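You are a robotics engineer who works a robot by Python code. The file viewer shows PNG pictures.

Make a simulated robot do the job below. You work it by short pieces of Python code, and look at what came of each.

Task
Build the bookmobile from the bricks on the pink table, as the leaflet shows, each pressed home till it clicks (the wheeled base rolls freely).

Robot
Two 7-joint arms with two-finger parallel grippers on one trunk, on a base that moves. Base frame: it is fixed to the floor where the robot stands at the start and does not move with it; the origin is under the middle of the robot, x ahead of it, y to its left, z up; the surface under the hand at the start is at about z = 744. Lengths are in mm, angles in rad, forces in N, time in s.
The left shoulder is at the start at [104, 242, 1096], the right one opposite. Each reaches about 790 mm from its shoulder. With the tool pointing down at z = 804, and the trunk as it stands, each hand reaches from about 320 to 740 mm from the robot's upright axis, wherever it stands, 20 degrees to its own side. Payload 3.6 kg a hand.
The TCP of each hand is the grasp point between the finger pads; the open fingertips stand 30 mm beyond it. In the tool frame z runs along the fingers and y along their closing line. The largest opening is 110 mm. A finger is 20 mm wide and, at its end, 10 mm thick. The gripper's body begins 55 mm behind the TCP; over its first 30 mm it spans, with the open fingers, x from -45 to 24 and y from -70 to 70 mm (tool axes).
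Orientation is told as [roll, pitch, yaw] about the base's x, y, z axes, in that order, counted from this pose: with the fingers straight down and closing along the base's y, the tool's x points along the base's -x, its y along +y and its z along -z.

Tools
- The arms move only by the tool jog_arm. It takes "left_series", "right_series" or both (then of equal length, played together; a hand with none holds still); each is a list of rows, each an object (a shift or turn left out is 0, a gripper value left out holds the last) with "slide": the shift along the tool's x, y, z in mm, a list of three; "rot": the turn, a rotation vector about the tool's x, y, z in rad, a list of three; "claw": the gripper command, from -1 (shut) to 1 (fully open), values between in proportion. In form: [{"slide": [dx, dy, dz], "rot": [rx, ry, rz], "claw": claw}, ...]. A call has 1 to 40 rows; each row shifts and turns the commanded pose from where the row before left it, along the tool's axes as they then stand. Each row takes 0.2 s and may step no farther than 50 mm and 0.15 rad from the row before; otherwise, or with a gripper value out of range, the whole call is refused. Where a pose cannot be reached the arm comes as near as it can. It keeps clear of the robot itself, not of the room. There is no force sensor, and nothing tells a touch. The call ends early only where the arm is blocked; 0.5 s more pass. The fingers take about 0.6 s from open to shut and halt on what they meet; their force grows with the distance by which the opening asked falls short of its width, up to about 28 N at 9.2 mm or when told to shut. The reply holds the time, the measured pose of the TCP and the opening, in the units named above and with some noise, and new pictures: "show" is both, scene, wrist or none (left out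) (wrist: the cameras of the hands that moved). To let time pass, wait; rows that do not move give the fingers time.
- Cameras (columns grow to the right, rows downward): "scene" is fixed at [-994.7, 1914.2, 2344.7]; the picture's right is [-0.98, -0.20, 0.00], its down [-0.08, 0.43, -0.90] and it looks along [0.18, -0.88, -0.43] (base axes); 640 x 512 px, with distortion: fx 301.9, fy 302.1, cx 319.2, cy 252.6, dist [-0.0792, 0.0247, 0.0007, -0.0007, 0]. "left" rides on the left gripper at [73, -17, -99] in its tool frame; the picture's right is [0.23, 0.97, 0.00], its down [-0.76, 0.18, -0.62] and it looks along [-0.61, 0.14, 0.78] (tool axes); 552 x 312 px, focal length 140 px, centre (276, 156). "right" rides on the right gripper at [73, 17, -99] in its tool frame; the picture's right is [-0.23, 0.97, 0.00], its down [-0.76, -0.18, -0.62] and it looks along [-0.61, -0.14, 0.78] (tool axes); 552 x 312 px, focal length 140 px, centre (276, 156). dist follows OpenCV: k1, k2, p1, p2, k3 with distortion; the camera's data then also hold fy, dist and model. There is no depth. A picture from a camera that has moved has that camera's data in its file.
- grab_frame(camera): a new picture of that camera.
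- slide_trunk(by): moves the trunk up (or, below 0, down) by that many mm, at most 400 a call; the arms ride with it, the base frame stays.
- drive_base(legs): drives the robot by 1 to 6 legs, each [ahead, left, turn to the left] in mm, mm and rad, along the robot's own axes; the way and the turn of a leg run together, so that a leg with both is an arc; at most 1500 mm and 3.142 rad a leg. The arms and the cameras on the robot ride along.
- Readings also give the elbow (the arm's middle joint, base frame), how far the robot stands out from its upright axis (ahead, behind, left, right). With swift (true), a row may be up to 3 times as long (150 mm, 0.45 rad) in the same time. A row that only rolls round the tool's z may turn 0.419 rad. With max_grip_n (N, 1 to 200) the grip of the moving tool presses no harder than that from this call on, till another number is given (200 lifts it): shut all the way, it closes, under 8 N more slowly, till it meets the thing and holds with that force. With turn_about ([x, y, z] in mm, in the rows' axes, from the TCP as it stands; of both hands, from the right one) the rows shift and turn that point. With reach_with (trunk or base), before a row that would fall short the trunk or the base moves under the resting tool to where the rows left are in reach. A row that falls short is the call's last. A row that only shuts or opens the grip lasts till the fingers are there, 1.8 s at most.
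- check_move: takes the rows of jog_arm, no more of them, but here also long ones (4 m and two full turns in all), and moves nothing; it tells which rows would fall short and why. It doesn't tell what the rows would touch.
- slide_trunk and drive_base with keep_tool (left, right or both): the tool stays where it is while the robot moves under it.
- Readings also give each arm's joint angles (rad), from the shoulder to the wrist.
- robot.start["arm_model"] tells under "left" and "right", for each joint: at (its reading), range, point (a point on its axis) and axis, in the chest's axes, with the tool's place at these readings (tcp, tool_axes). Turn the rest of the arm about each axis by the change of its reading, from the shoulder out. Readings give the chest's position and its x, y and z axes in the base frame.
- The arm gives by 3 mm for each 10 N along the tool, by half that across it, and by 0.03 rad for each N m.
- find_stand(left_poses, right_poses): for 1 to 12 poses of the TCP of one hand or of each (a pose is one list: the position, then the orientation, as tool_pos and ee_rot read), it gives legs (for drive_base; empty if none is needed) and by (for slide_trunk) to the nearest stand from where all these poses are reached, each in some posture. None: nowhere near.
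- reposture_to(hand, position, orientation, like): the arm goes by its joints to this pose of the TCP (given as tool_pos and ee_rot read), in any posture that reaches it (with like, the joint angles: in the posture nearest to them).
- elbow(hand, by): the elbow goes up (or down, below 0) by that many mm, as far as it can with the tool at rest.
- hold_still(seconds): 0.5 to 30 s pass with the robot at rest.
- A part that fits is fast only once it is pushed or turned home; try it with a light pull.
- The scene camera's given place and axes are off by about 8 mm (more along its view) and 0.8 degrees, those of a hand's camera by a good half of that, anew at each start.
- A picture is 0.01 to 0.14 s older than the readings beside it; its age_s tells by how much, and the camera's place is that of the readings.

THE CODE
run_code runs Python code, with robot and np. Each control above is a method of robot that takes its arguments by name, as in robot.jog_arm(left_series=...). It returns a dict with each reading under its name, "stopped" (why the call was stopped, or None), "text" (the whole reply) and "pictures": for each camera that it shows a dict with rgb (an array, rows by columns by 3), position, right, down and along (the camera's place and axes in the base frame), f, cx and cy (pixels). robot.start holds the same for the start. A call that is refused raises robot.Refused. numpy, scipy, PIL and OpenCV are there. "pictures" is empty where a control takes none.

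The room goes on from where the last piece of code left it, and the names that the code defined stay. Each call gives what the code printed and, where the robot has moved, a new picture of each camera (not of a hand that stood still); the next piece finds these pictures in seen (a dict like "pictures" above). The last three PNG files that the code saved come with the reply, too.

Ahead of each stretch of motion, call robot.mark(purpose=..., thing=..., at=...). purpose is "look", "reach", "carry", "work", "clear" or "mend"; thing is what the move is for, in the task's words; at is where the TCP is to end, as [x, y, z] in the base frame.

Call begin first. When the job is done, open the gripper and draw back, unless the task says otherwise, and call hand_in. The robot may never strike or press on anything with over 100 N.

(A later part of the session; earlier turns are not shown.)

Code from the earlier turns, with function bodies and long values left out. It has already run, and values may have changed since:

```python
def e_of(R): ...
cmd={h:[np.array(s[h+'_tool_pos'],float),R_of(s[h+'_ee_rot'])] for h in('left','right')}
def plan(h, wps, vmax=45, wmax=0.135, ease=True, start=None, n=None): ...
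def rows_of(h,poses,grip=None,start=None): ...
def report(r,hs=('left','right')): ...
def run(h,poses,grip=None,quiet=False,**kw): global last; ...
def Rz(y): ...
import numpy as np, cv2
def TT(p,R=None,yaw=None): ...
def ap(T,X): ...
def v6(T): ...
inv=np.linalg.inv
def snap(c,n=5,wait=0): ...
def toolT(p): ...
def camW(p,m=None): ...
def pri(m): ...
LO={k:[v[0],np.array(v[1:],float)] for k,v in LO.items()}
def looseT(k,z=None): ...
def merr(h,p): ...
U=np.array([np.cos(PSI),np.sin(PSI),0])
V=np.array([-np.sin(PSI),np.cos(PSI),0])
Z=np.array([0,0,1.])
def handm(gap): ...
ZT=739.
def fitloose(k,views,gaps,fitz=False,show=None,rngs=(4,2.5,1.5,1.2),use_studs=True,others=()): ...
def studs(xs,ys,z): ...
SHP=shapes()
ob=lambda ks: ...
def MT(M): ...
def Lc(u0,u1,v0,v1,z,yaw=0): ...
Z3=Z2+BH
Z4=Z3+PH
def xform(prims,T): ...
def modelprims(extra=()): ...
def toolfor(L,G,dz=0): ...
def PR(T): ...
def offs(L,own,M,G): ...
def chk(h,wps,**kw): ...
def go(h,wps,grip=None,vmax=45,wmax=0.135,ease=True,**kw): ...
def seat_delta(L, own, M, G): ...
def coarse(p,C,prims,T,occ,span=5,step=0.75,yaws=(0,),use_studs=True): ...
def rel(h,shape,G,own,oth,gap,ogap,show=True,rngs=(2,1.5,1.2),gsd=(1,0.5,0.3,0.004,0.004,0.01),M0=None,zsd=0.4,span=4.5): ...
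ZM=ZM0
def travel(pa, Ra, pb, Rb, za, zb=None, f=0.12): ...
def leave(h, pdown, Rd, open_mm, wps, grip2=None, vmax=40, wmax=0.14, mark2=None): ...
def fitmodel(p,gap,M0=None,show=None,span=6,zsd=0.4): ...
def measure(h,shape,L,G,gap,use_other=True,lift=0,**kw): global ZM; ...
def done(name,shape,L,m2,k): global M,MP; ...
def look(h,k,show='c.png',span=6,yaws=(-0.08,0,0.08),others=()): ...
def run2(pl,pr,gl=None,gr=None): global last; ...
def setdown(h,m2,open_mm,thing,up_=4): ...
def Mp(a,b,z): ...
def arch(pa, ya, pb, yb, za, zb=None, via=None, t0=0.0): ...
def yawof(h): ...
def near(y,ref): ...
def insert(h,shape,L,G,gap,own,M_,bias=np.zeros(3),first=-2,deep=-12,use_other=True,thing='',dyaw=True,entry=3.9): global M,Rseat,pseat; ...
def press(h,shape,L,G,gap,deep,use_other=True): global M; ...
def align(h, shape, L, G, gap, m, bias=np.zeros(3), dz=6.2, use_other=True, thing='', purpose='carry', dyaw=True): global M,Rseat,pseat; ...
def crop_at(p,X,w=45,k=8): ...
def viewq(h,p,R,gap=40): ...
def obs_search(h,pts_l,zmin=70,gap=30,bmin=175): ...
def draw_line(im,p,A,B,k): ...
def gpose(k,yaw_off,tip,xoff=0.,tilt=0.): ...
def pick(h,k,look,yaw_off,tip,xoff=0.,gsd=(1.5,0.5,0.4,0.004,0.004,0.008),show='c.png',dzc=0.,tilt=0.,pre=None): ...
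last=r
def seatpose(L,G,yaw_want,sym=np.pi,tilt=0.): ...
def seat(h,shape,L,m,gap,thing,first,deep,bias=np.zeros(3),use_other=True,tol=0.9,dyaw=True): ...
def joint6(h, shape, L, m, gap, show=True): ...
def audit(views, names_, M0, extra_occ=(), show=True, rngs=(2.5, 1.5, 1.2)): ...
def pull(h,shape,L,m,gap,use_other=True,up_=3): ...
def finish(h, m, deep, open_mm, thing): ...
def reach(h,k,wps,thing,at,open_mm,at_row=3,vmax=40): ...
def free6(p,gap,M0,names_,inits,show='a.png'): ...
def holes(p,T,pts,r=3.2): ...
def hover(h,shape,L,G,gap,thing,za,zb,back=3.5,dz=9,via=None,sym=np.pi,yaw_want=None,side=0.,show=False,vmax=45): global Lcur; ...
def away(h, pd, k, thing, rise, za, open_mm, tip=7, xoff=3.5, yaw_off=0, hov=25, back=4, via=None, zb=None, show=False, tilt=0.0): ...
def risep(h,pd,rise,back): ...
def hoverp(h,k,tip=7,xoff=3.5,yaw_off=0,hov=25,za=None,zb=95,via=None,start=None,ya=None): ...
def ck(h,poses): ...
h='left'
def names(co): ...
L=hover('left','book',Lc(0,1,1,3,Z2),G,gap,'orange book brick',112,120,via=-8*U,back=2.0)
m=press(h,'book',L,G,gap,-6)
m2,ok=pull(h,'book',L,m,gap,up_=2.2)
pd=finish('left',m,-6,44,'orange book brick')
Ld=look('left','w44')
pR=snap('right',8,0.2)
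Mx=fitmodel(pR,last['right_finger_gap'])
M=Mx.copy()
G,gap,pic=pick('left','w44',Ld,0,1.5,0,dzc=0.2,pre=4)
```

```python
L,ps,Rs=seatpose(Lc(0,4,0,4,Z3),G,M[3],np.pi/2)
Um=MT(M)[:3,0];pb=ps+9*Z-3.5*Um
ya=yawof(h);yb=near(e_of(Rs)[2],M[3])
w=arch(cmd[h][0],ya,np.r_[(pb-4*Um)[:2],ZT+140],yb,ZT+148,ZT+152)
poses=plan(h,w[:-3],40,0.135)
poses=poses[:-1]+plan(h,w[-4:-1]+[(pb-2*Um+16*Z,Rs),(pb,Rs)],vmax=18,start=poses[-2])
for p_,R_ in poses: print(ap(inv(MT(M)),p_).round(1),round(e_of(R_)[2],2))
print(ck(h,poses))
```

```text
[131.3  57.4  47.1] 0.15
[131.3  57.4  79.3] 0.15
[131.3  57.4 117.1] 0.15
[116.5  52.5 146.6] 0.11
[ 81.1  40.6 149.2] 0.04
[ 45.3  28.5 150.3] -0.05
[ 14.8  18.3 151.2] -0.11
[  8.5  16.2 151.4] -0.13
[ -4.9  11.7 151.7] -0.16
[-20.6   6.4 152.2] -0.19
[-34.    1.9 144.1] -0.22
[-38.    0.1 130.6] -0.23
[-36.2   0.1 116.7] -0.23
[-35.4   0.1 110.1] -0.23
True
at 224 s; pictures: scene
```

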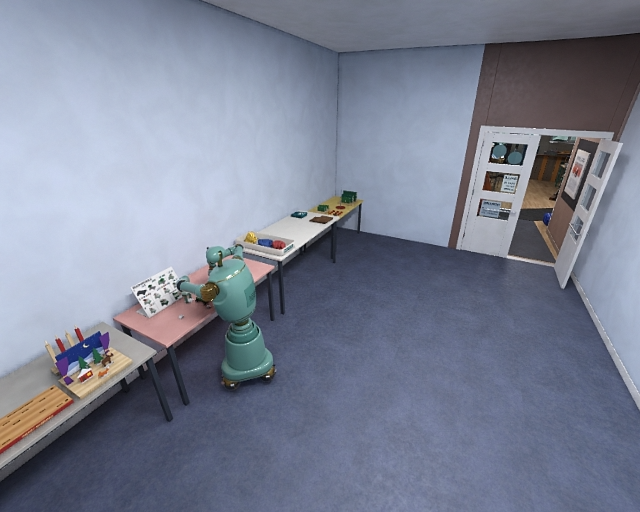

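```python
robot.mark(purpose='carry',thing='white 4x4 plate',at=pb.tolist())
run(h,poses)
m=measure('left','p44',L,G,gap,gsd=(.7,.3,.5,.004,.008,.006))
```

```text
left [459.8, -111.6, 851.8] [0.004, -0.001, -0.233] gap 62.7 err [-0.7  1.7 -0.1] [ 0.004 -0.002  0.001]
 cam-derived tool [ 459.53 -112.73  848.31] [ 0.0014 -0.0025 -0.2315] vs cmd [-0.97  0.56 -3.57] [ 0.0008 -0.0028  0.0028]
dG [ 0.057 -0.059 -0.17   0.001  0.003  0.001] dM [-0.316 -0.552 -0.712  0.001] other [-0.497 -0.936  0.44   0.002 -0.002  0.003]
brick vs seat: xyz [-4.4   0.95  6.31] rot [-0.0001  0.0007  0.0007]
at 227 s; pictures: scene, left, a.png, b.png
```

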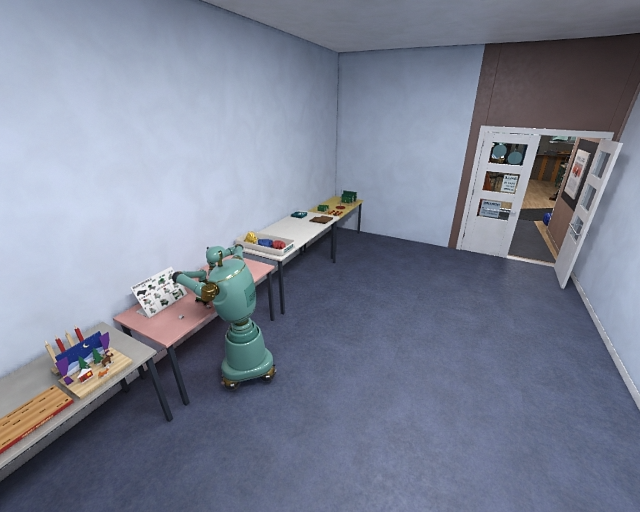

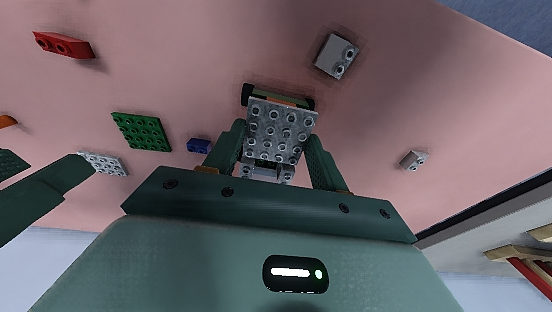

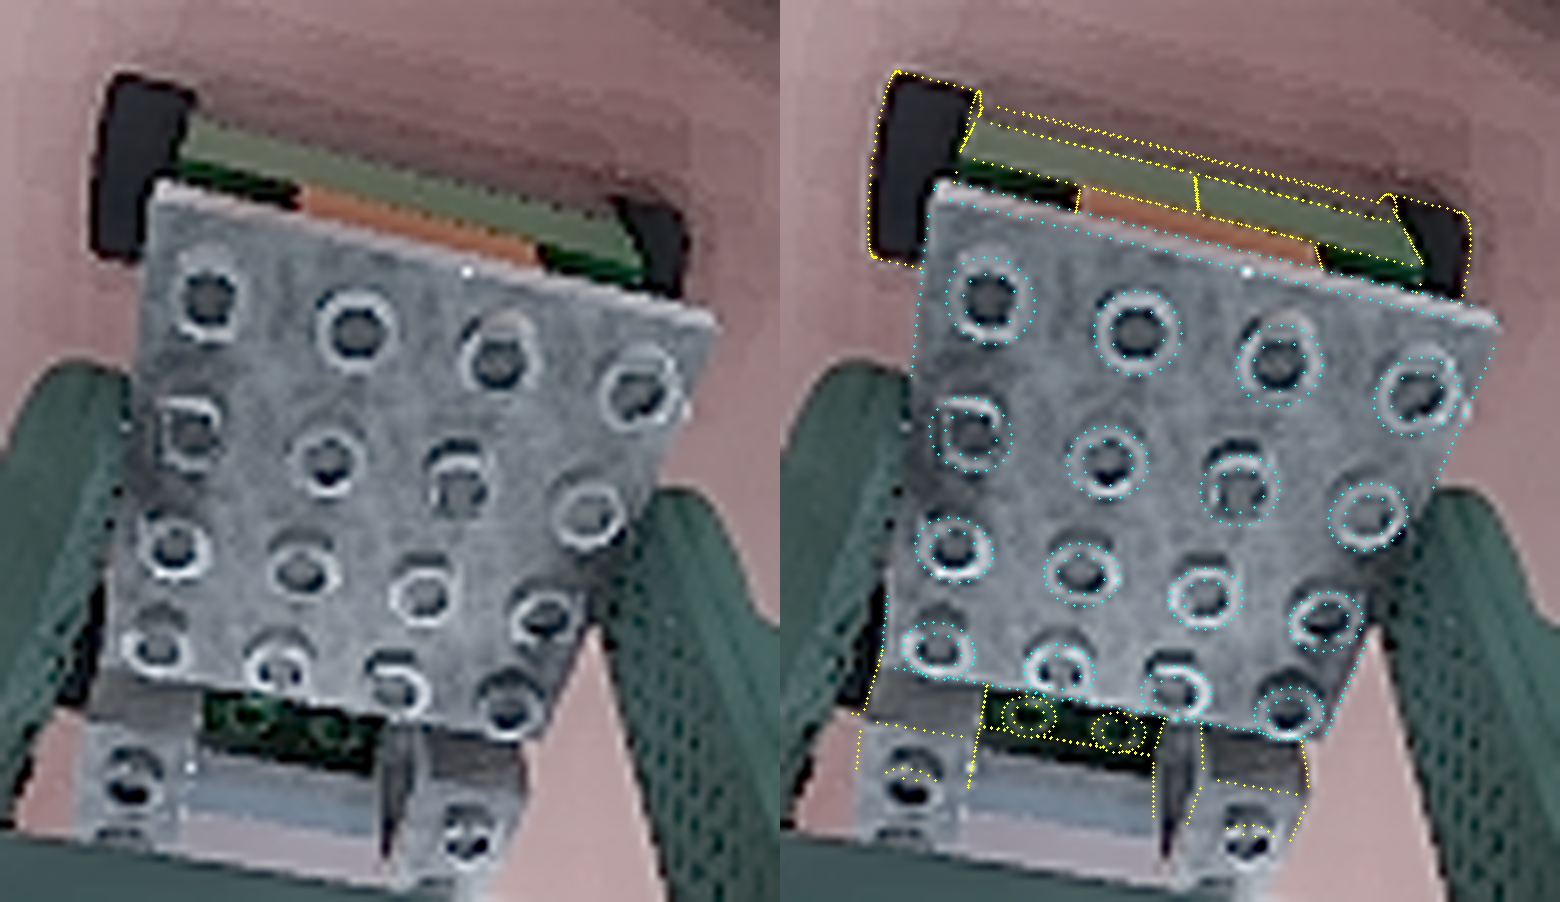

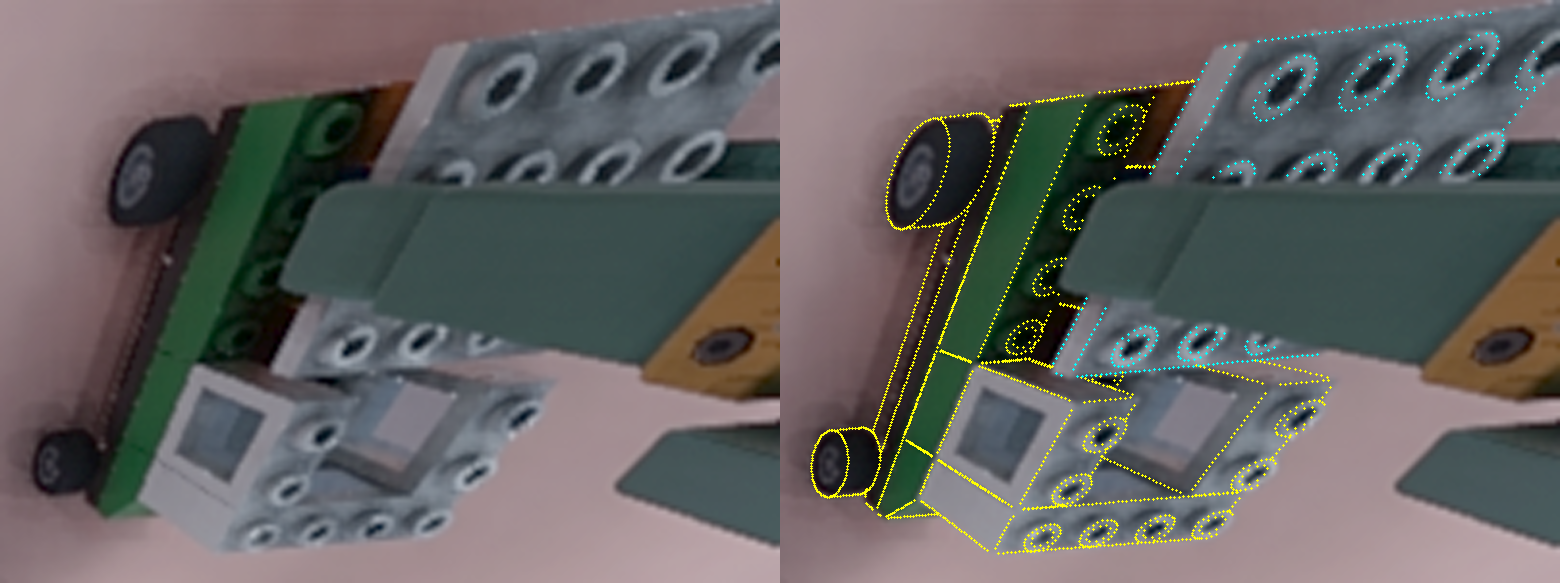

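```python
m,m2,ok=seat('left','p44',L,m,gap,'white 4x4 plate',-1,-12,bias=0.15*U)
```

```text
cam-derived tool [ 465.17 -114.1   851.52] [ 0.003  -0.0036 -0.2316] vs cmd [ 0.46  1.17 -0.85] [ 0.0021 -0.0042  0.0034]
dG [-0.157 -0.014  0.369 -0.    -0.     0.   ] dM [ 1.498  0.275  0.642 -0.003] other [ 0.335 -0.654  2.129  0.001 -0.001  0.002]
brick vs seat: xyz [0.2  0.24 7.79] rot [ 0.0018 -0.0008  0.0032]
 cam-derived tool [ 464.43 -115.63  847.16] [ 0.001  -0.0047 -0.2317] vs cmd [-0.1  -0.16  3.58] [-0.0001 -0.0048  0.0033]
dG [-0.052  0.026  0.193 -0.    -0.001 -0.001] dM [-0.465 -1.406  0.618  0.003] other [-0.198 -1.47   0.86   0.001 -0.001  0.   ]
brick vs seat: xyz [0.05 0.12 3.27] rot [-0.0001 -0.0027  0.0006]
force 11.9
 cam-derived tool [ 463.89 -115.19  842.76] [ 0.0007 -0.0075 -0.2313] vs cmd [-0.64  0.28 10.18] [-0.001  -0.0074  0.0037]
dG [-0.002  0.024 -0.089 -0.     0.002 -0.001] dM [-0.452  0.516 -0.146  0.001] other [-0.765  0.097  0.763  0.    -0.001  0.003]
brick vs seat: xyz [-0.    0.05 -0.08] rot [-0.0005 -0.0022  0.0003]
force 33.9
 cam-derived tool [ 465.   -115.43  846.39] [ 0.0036 -0.0017 -0.2319] vs cmd [ 0.47  0.05 -1.19] [ 0.0031 -0.0025  0.0031]
dG [-0.016  0.031 -0.069  0.001  0.002 -0.001] dM [ 0.874 -0.126  1.3   -0.003] other [ 1.161 -0.646  1.894  0.    -0.003  0.002]
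brick vs seat: xyz [ 0.09  0.   -0.03] rot [0.0014 0.0034 0.0022]
model [-0.122  0.105 -0.246  0.001  0.013  0.003] joint [-0.051  0.017 -0.203  0.002 -0.006 -0.001] other [ 1.118 -0.699  1.875  0.005 -0.    -0.   ]
pull: hand rose by 3.63 model by 3.55 holds
at 231 s; pictures: scene, left, a.png, b.png
```

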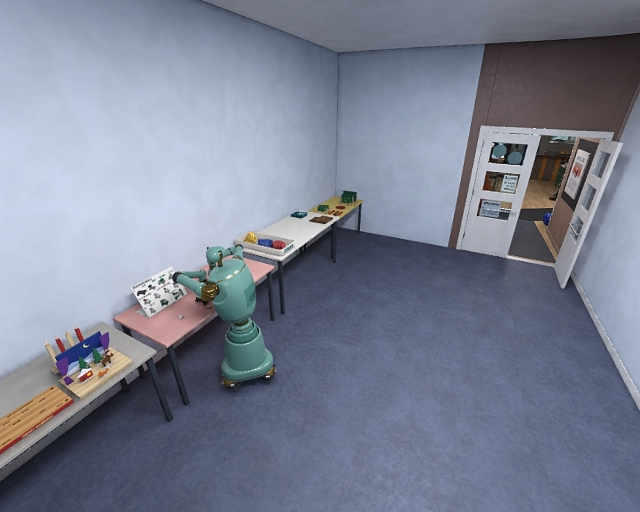

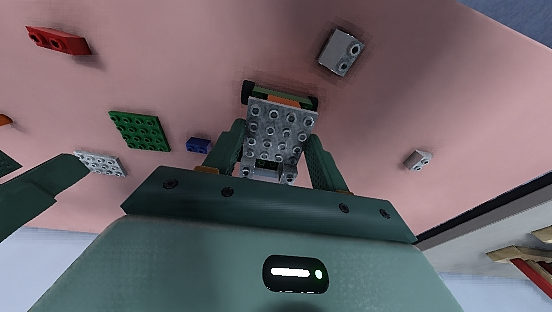

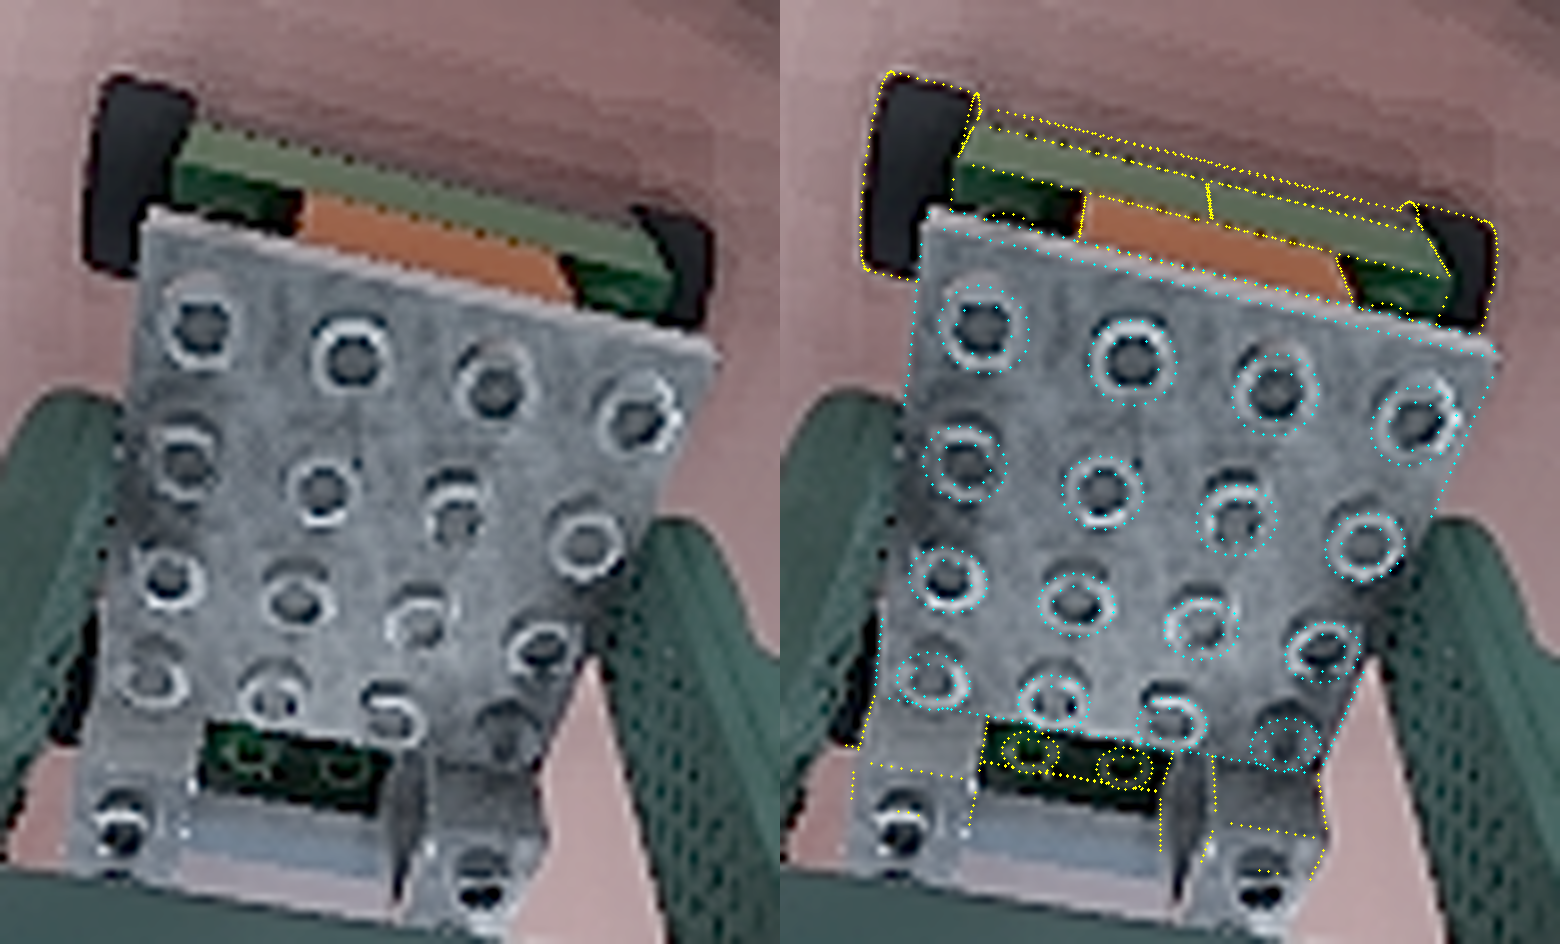

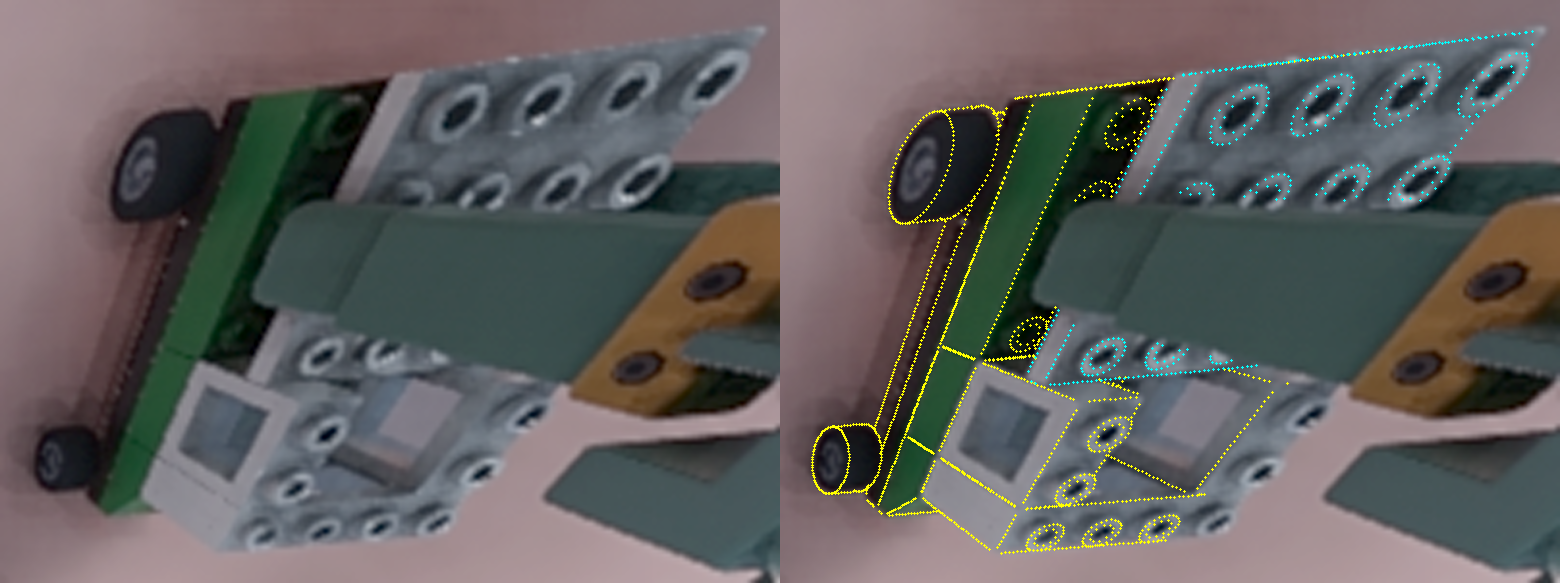

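```python
pd=finish('left',m,-13,78,'white 4x4 plate')
done('P1','p44',L,m2,'w44')
print(last['left_finger_gap'])
PSI=float(M[3]);U=MT(M)[:3,0].copy();V=MT(M)[:3,1].copy()
pLo=Mp(10,190,168);RLo=Rz(PSI-0.15)
pl=risep('left',pd,42,2)
pl+=plan('left',[(Mp(-15,45,160),Rz(PSI-0.04)),(pLo+[80,0,0],RLo)],start=pl[-1])
for p_,R_ in pl: print(ap(inv(MT(M)),p_).round(1),round(e_of(R_)[2],2))
print(ck('left',pl))
```

```text
77.6
[-33.1  -0.1 108.2] -0.24
[-34.4  -0.1 125. ] -0.24
[-34.4  -0.1 143.9] -0.24
[-27.7  15.4 149.5] -0.25
[-12.9  48.3 160.4] -0.27
[ 10.8  86.  162.3] -0.3
[ 34.5 123.7 164.1] -0.33
[ 58.2 161.3 166. ] -0.35
[ 78.4 193.4 167.5] -0.37
[ 87.8 208.4 168.3] -0.38
True
at 233 s; pictures: scene, left
```

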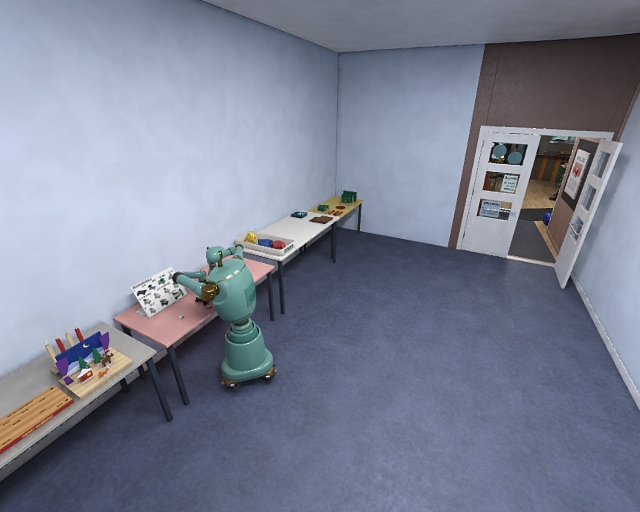

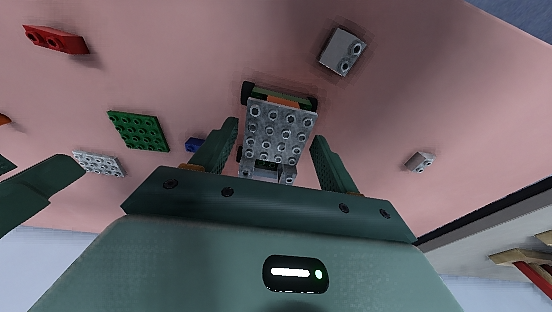

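```python
for dx in (80,95,110,125):
    off=np.array([dx,0,0.]);out=[]
    for k in ('ye1','red1'):
        pg,Rg=gpose(k,0,7,4);pm=Mp(-60,0,150)
        w=[(pg+off+60*Z,Rg),(pg+off,Rg),(pg+off+55*Z,Rg),(0.7*pg+0.3*pm+off+45*Z,Rg),(pm+off,Rz(PSI)),(pm+off-40*Z,Rz(PSI))]
        t=robot.check_move(right_series=rows_of('right',plan('right',w)))['text'];out.append(t[:130])
    print(dx,out)
print(last['robot x, y, heading'],last['stands out'])
```

```text
80 ['right hand would fall short: row 3, 9, 10, 11, 12 (row 3: joint 4 at its end (1 is at the shoulder); short by 7.0 mm and 0.017 rad', 'right hand would fall short: row 9, 10, 11, 12 (row 9: the arm would meet the other arm; short by 32.0 mm and 0.0 rad; the last po']
95 ['right hand would fall short: row 9, 10, 11, 12 (row 9: the arm would meet the other arm; short by 13.0 mm and 0.017 rad; the last ', 'right hand would fall short: row 9, 10, 11 (row 9: the arm would meet the other arm; short by 28.0 mm and 0.0 rad; the last pose i']
110 ['right hand would fall short: row 10, 11, 12, 13 (row 10: the arm would meet the other arm; short by 43.0 mm and 0.035 rad; the las', 'right hand would fall short: row 9, 10, 11 (row 9: the arm would meet the other arm; short by 36.0 mm and 0.0 rad; the last pose i']
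125 ['right hand would fall short: row 9, 10, 11, 12 (row 9: the arm would meet the other arm; short by 7.0 mm and 0.0 rad; another post', 'right hand would fall short: row 9, 10, 11 (row 9: the arm would meet the other arm; short by 5.0 mm and 0.0 rad; another posture ']
[81.9, -14.1, -0.004] [467.0, 308.0, 303.0, 598.0]
at 233 s; pictures: scene
```

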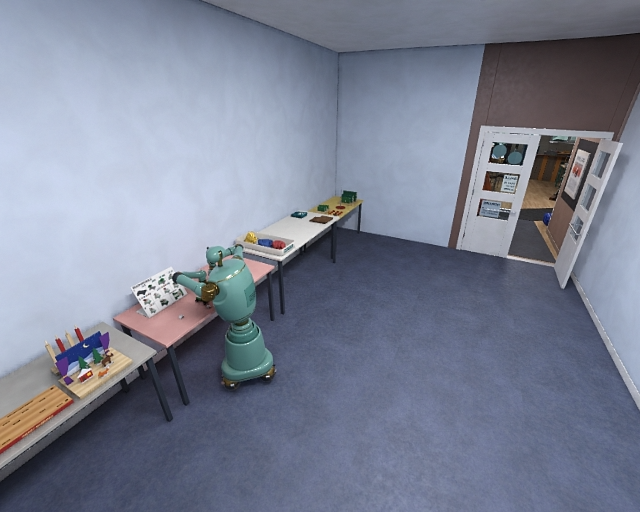

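```python
pl=risep('left',pd,42,2)
pl+=plan('left',[(Mp(-12,45,160),Rz(PSI-0.04)),(pLo+[105,0,0],RLo)],start=pl[-1])
assert ck('left',pl)
robot.mark(purpose='clear',thing='white 4x4 plate',at=(pLo+[105,0,0]).tolist())
run('left',pl)
b0=np.array(last['robot x, y, heading'])
robot.mark(purpose='reach',thing='book bricks for the upper row',at=(cmd['right'][0]-[105,0,0]).tolist())
r=robot.drive_base(legs=[[-105,0,0]]);last=r
print(r['text'][:900])
b1=np.array(r['robot x, y, heading'])
Tb0=TT([b0[0],b0[1],0],yaw=b0[2]);Tb1=TT([b1[0],b1[1],0],yaw=b1[2]);D=Tb1@inv(Tb0)
for hh in ('left','right'):
    Tn=D@TT(cmd[hh][0],cmd[hh][1]);cmd[hh]=[Tn[:3,3],Tn[:3,:3]]
report(r)
pL=snap('left',8,1.0);merr('left',pL);pR=snap('right',8);merr('right',pR)
Mx=fitmodel(pL,last['left_finger_gap'],show='c.png')
x=audit([(pL,last['left_finger_gap'])],['P1','W1','W2'],Mx,show=False)
```

```text
left [653.9, 60.5, 910.5] [-0.004, -0.004, -0.377] gap 77.6 err [-0.7  0.8  0.4] [-0.005 -0.002  0.005]
time_s: 237.5
left_tool_pos: [548.1, 60.2, 911.2]
left_ee_rot: [-0.002, -0.005, -0.377]
left_finger_gap: 77.6
left_joint angles: [1.988, 0.305, -1.857, 1.408, 2.272, -1.641, 1.173]
left_elbow: [379.7, 293.6, 1149.1]
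right_tool_pos: [357.2, -307.9, 887.0]
right_ee_rot: [0.003, 0.001, -0.11]
right_finger_gap: 44.2
right_joint angles: [1.841, 1.286, -1.716, 2.358, 2.061, -1.791, 1.74]
right_elbow: [197.3, -546.1, 1099.0]
trunk travel left (down, up): [-217.0, 546.0]
robot x, y, heading: [-23.6, -14.8, 0.003]
stands out: [624.0, 294.0, 381.0, 598.0]
chest position: [61.2, -13.7, 1107.0]
chest axes: [[0.973, -0.0001, -0.2309], [0.0001, 1.0, 0.0], [0.2309, -0.0001, 0.973]]
left [548.1, 60.2, 911.2] [-0.002, -0.005, -0.377] gap 77.6 err [-0.4 -2.8  1.1] [-0.004 -0.004 -0.002]
right [357.2, -307.9, 887.0] [0.003, 0.001, -0.11] gap 44.2 err [-2.6 -0.8 -0.1] [ 0.003  0.001 -0.007]
 cam-derived tool [546.53  59.29 910.5 ] [-0.0007 -0.0057 -0.3765] vs cmd [-1.99 -3.66  0.45] [-0.0028 -0.005  -0.0011]
 cam-derived tool [ 357.76 -308.51  886.8 ] [ 0.0028  0.0007 -0.1098] vs cmd [-2.09 -1.39 -0.26] [ 0.0029  0.0004 -0.0068]
model [ 495.487 -125.355  742.575   -0.224]
W1 [ 0.001 -0.     0.024 -0.011  0.004 -0.   ]
W2 [-0.005 -0.017  0.24  -0.     0.005 -0.001]
P1 [-0.047  0.002 -0.07  -0.007 -0.     0.001]
at 237 s; pictures: scene, right, left, c.png
```

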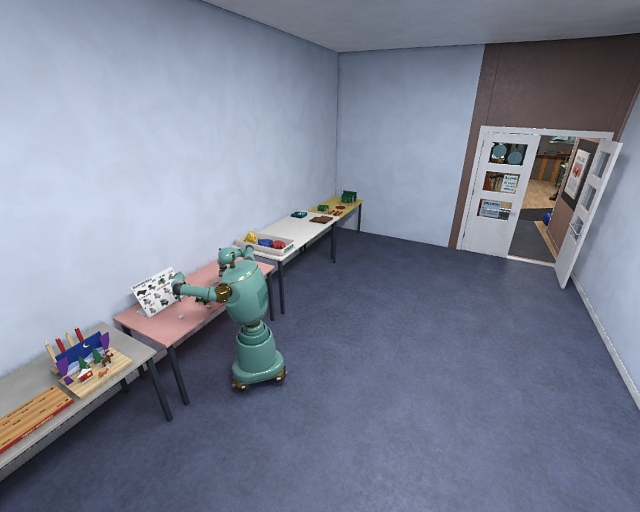

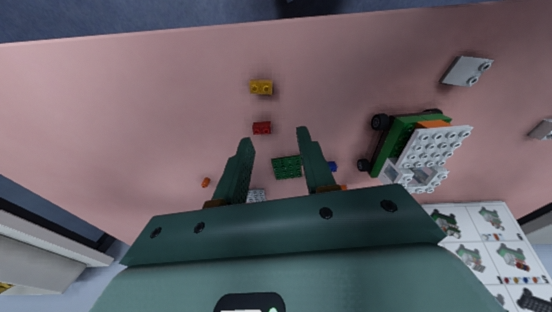

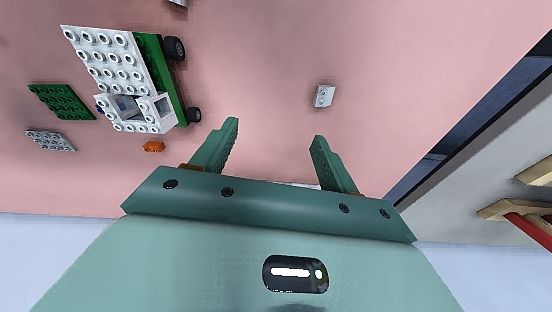

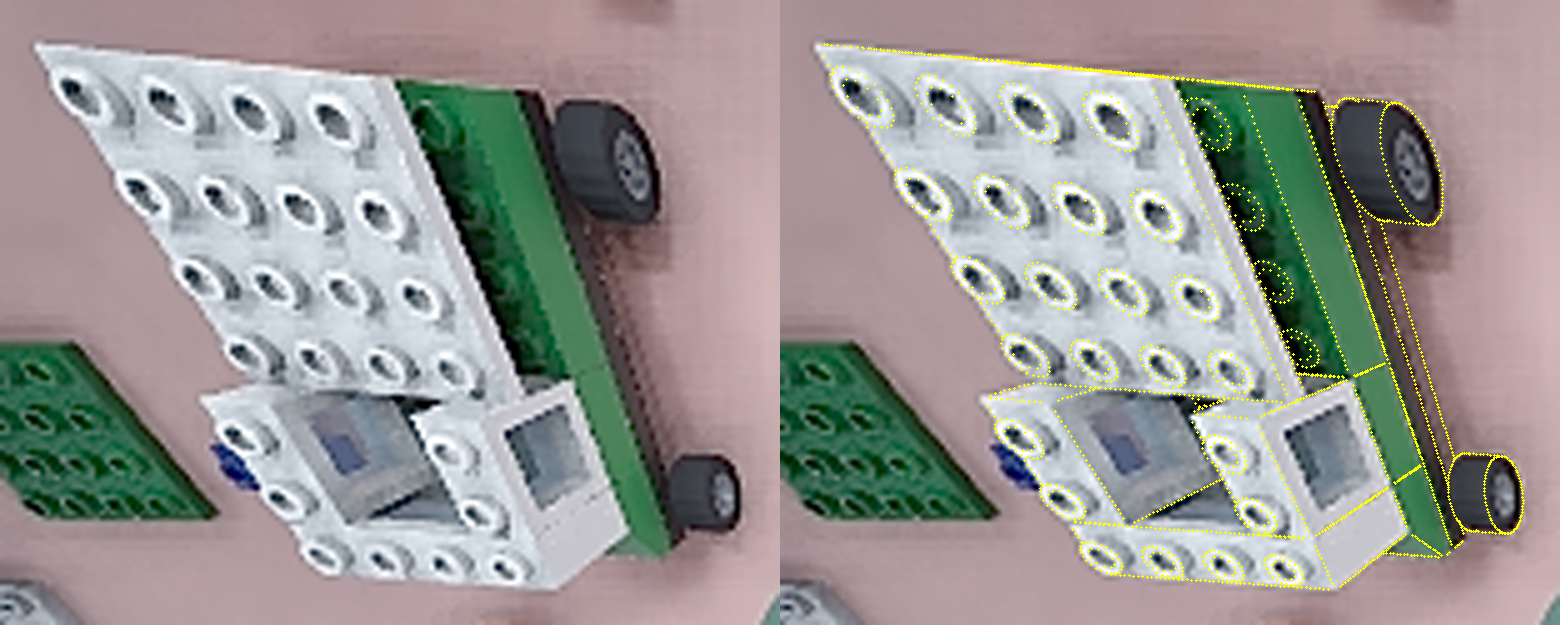

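```python
cmd['left']=[np.array([547.6,59.5,910.06]),RLo.copy()]
cmd['right']=[np.array([356.5,-308.3,887.06]),Rz(-0.112)]
Mr=fitmodel(pR,last['right_finger_gap'],M0=Mx)
for k in ('ye1','red1','g44'):
    o=LO[k][1].copy();c=coarse(pR,camW(pR),SHP[LO[k][0]],looseT(k),[(handm(44),toolT(pR))],6,1.0,(-0.08,0,0.08));LO[k][1]=LO[k][1]+c
    fitloose(k,[pR],[44.2],rngs=(2.5,1.5,1.2));print(k,o,LO[k][1])
M=0.5*(Mx+Mr);M[2]=ZM
for k in ('blue2','or2'): print(k,ap(inv(MT(M)),np.r_[LO[k][1][:2],ZT]).round(1))
pr,pg=hoverp('right','blue2',xoff=4,zb=112,za=145)
for p_,R_ in pr: print(ap(inv(MT(M)),p_).round(1),round(e_of(R_)[2],2))
print(ck('right',pr))
```

```text
model [ 495.346 -123.429  741.373   -0.226]
fit [325.062, -319.4, -0.384, 742.06] 
 sd [0.316, 0.329, 0.031, 0.01] 
 n,med [(122, 0.27)]
ye1 [ 324.5194 -322.3932   -0.3818] [ 325.0615 -319.4005   -0.3837]
fit [387.282, -343.572, -0.247, 742.06] 
 sd [0.411, 0.481, 0.039, 0.01] 
 n,med [(115, 0.38)]
red1 [ 387.104  -345.9241   -0.2356] [ 387.2815 -343.5719   -0.2466]
fit [500.961, -329.004, -0.145, 742.06] 
 sd [0.443, 0.494, 0.019, 0.01] 
 n,med [(392, 0.35)]
g44 [ 500.484  -331.2667   -0.1407] [ 500.9615 -329.004    -0.1452]
blue2 [  51.  -111.5    0.3]
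or2 [133.9 -72.9   0.3]
[ -81.4 -201.2  145.3] -0.12
[ -54.5 -182.4  137.8] -0.14
[ -22.9 -160.4  128.5] -0.16
[   8.7 -138.3  119.2] -0.19
[  39.1 -117.1  106.7] -0.21
[  47.  -111.6   78.1] -0.21
[  47.  -111.6   62.3] -0.21
True
at 237 s; pictures: scene
```

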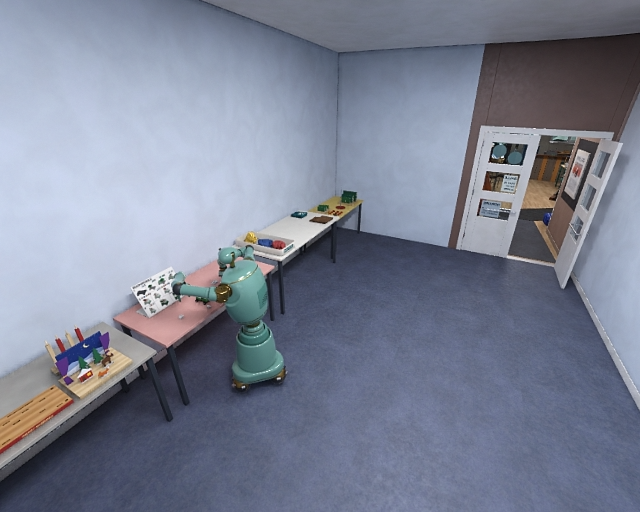

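```python
robot.mark(purpose='reach',thing='blue book brick',at=pg.tolist())
run('right',pr,{1:50})
Rd=look('right','blue2');print(LO['blue2'])
```

```text
right [516.5, -242.6, 805.8] [0.004, 0.004, -0.211] gap 50.0 err [0.2 1.  1.7] [0.005 0.003 0.002]
 cam-derived tool [ 517.6  -244.68  805.45] [ 0.0049  0.0023 -0.2109] vs cmd [ 1.29 -1.04  1.39] [0.0052 0.0012 0.0025]
fit [520.765, -245.729, -0.229, 742.06] 
 sd [0.231, 0.207, 0.022, 0.01] 
 n,med [(118, 0.3)]
['book', array([ 520.7654, -245.7294,   -0.2293])]
at 240 s; pictures: scene, right, c.png
```

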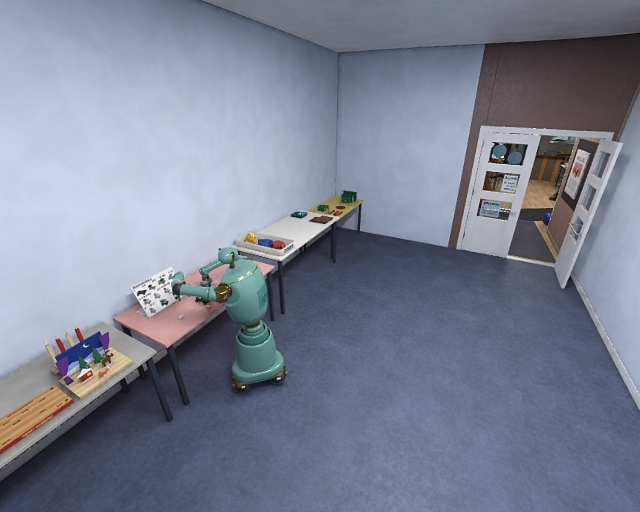

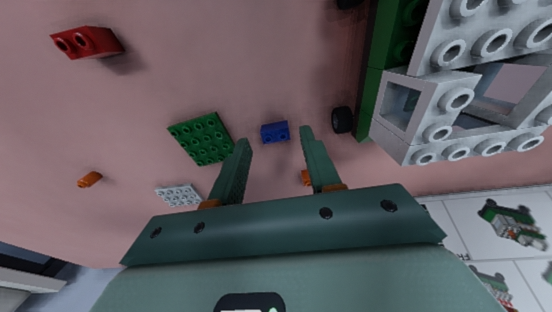

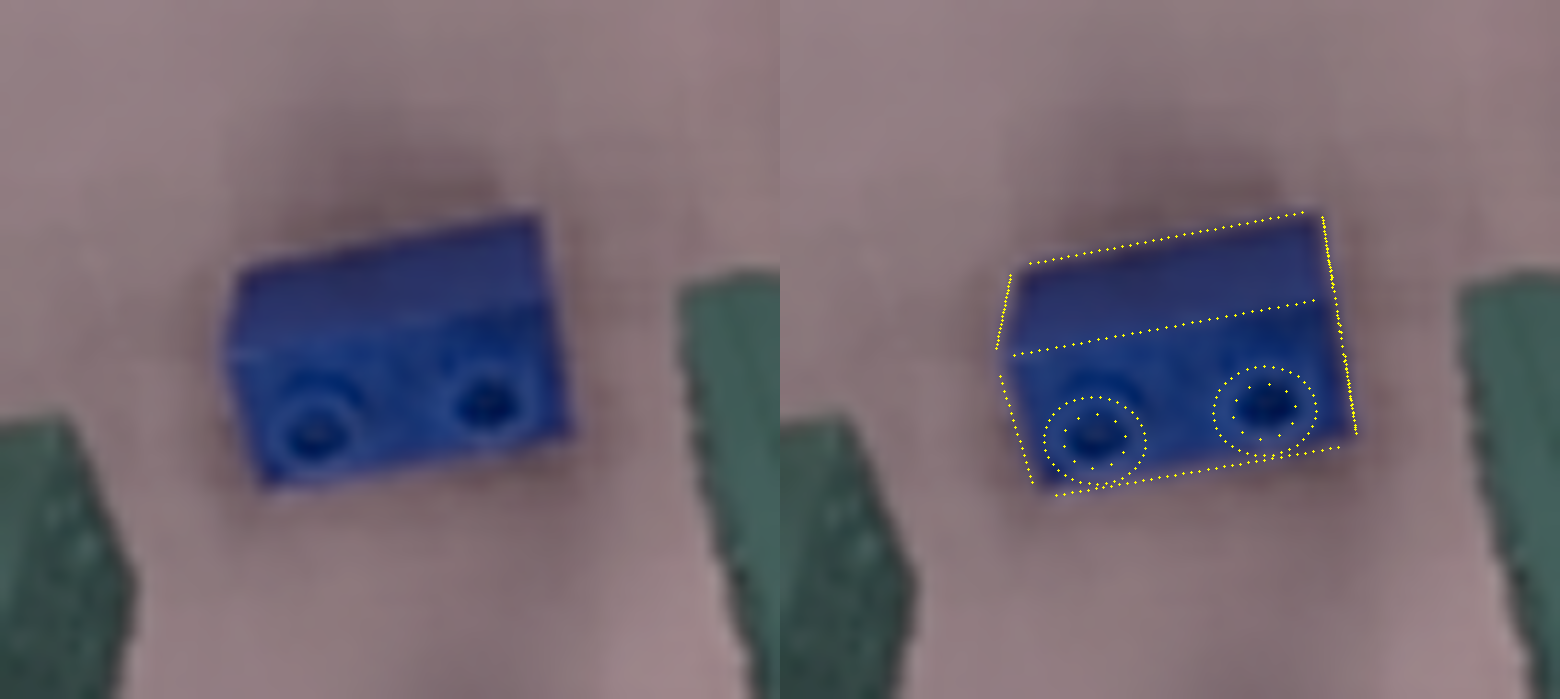

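```python
cmd['right'][0][2]+=1.5
h='right'
G,gap,pic=pick('right','blue2',Rd,0,7,4.4)
print(gap,v6(G))
hover('right','book',Lc(3,4,1,3,Z4),G,gap,'blue book brick',150,152,via=-14*U,back=3,show=True)
```

```text
right [515.5, -243.6, 778.9] [0.004, 0.0, -0.226] gap 30.4 err [-0.   0.3 -0.2] [ 0.004 -0.001  0.003]
 cam-derived tool [ 517.61 -243.36  779.7 ] [ 0.0052  0.0002 -0.2267] vs cmd [2.1  0.58 0.64] [ 0.0051 -0.001   0.0026]
fit [-0.746, 0.026, 0.034, 0.0, -0.0, -0.001] 
 sd [0.305, 0.424, 0.39, 0.004, 0.004, 0.008] 
 n,med [(69, 0.29)]
in hand [-4.75 -0.52 37.66]
30.4 [-4.7511 -0.5247 37.6648  0.001   3.1415  0.0043]
[  46.3 -112.1   53.4] -0.23
[  46.3 -112.1   87.8] -0.23
[  46.3 -112.1  128.3] -0.23
[ 27.7 -92.5 150.4] -0.23
[  3.8 -59.9 151.2] -0.23
[-10.3 -28.6 151.9] -0.23
[-11.7 -22.9 152. ] -0.23
[-14.5 -10.8 150.4] -0.23
[-15.6  -1.1 141.7] -0.23
[-15.8   0.5 129.4] -0.23
[-15.8   0.5 123.5] -0.23
at 242 s; pictures: scene, right, c.png
```

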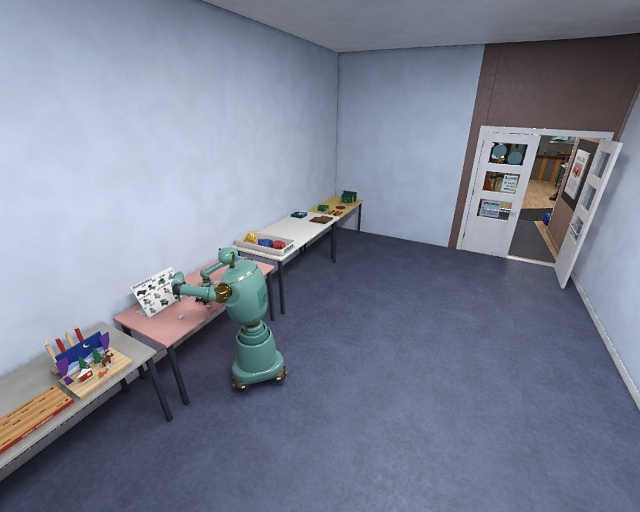

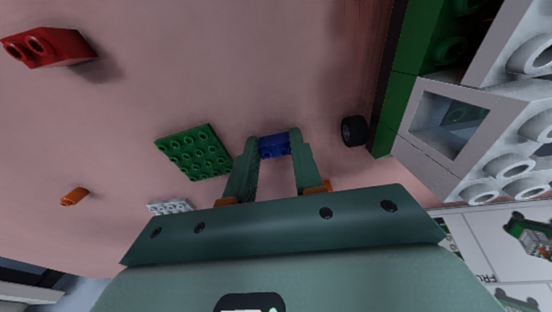

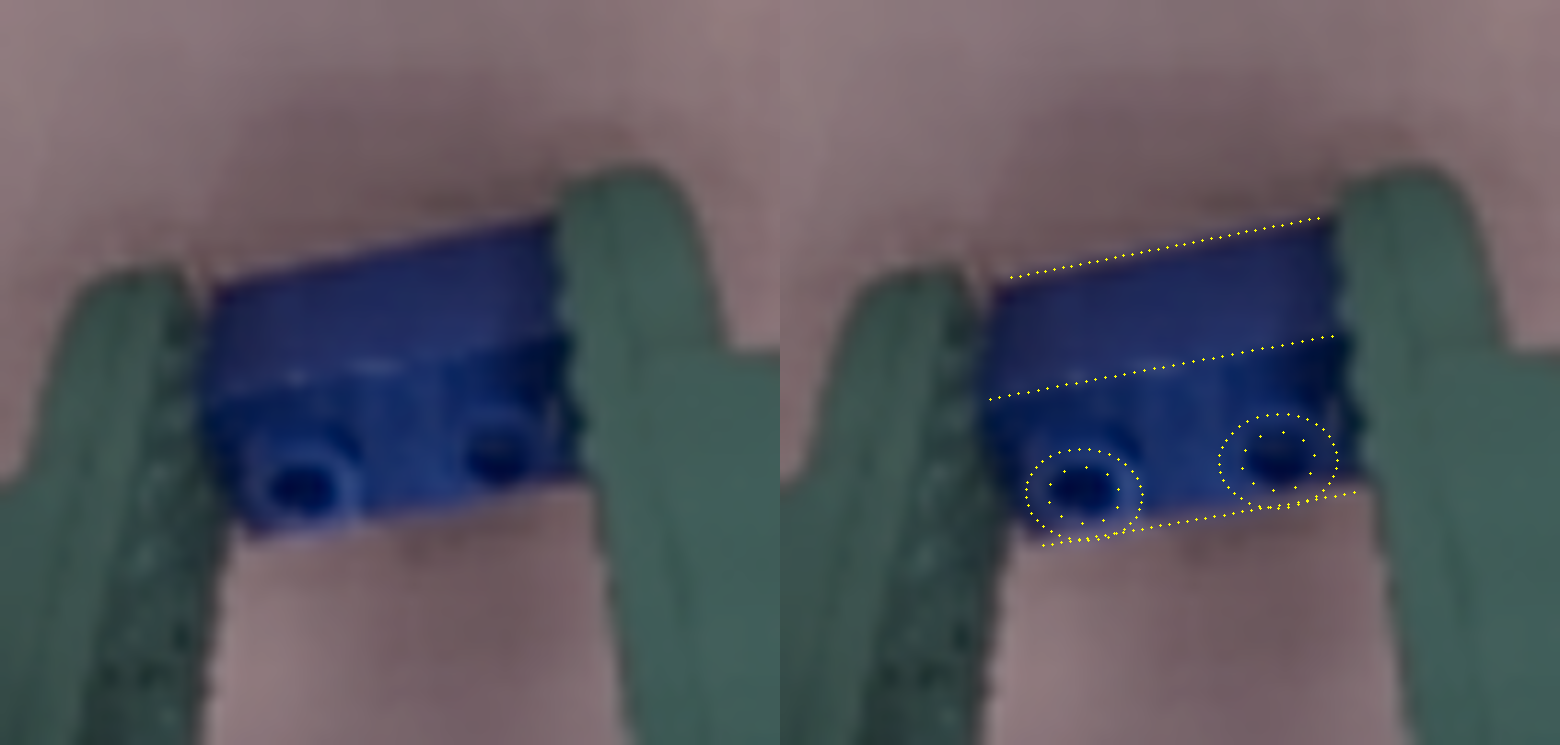

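```python
L=hover('right','book',Lc(3,4,1,3,Z4),G,gap,'blue book brick',150,152,via=-14*U,back=2.5,dz=9.5)
m=measure('right','book',L,G,gap,gsd=(.7,.3,.5,.004,.006,.004))
```

```text
right [479.7, -120.0, 867.5] [0.006, 0.002, -0.219] gap 30.4 err [-1.   0.5  1.7] [0.006 0.001 0.007]
 cam-derived tool [ 481.07 -120.27  867.51] [ 0.0042  0.0029 -0.2189] vs cmd [0.4  0.2  1.75] [0.0048 0.0019 0.0069]
dG [-0.01   0.021  0.107  0.     0.    -0.   ] dM [ 1.107  0.936  0.323 -0.002] other [ 1.046  1.873 -0.467  0.001 -0.002  0.001]
brick vs seat: xyz [-3.12 -0.69 10.8 ] rot [0.0014 0.0032 0.0088]
at 245 s; pictures: scene, right, a.png, b.png
```

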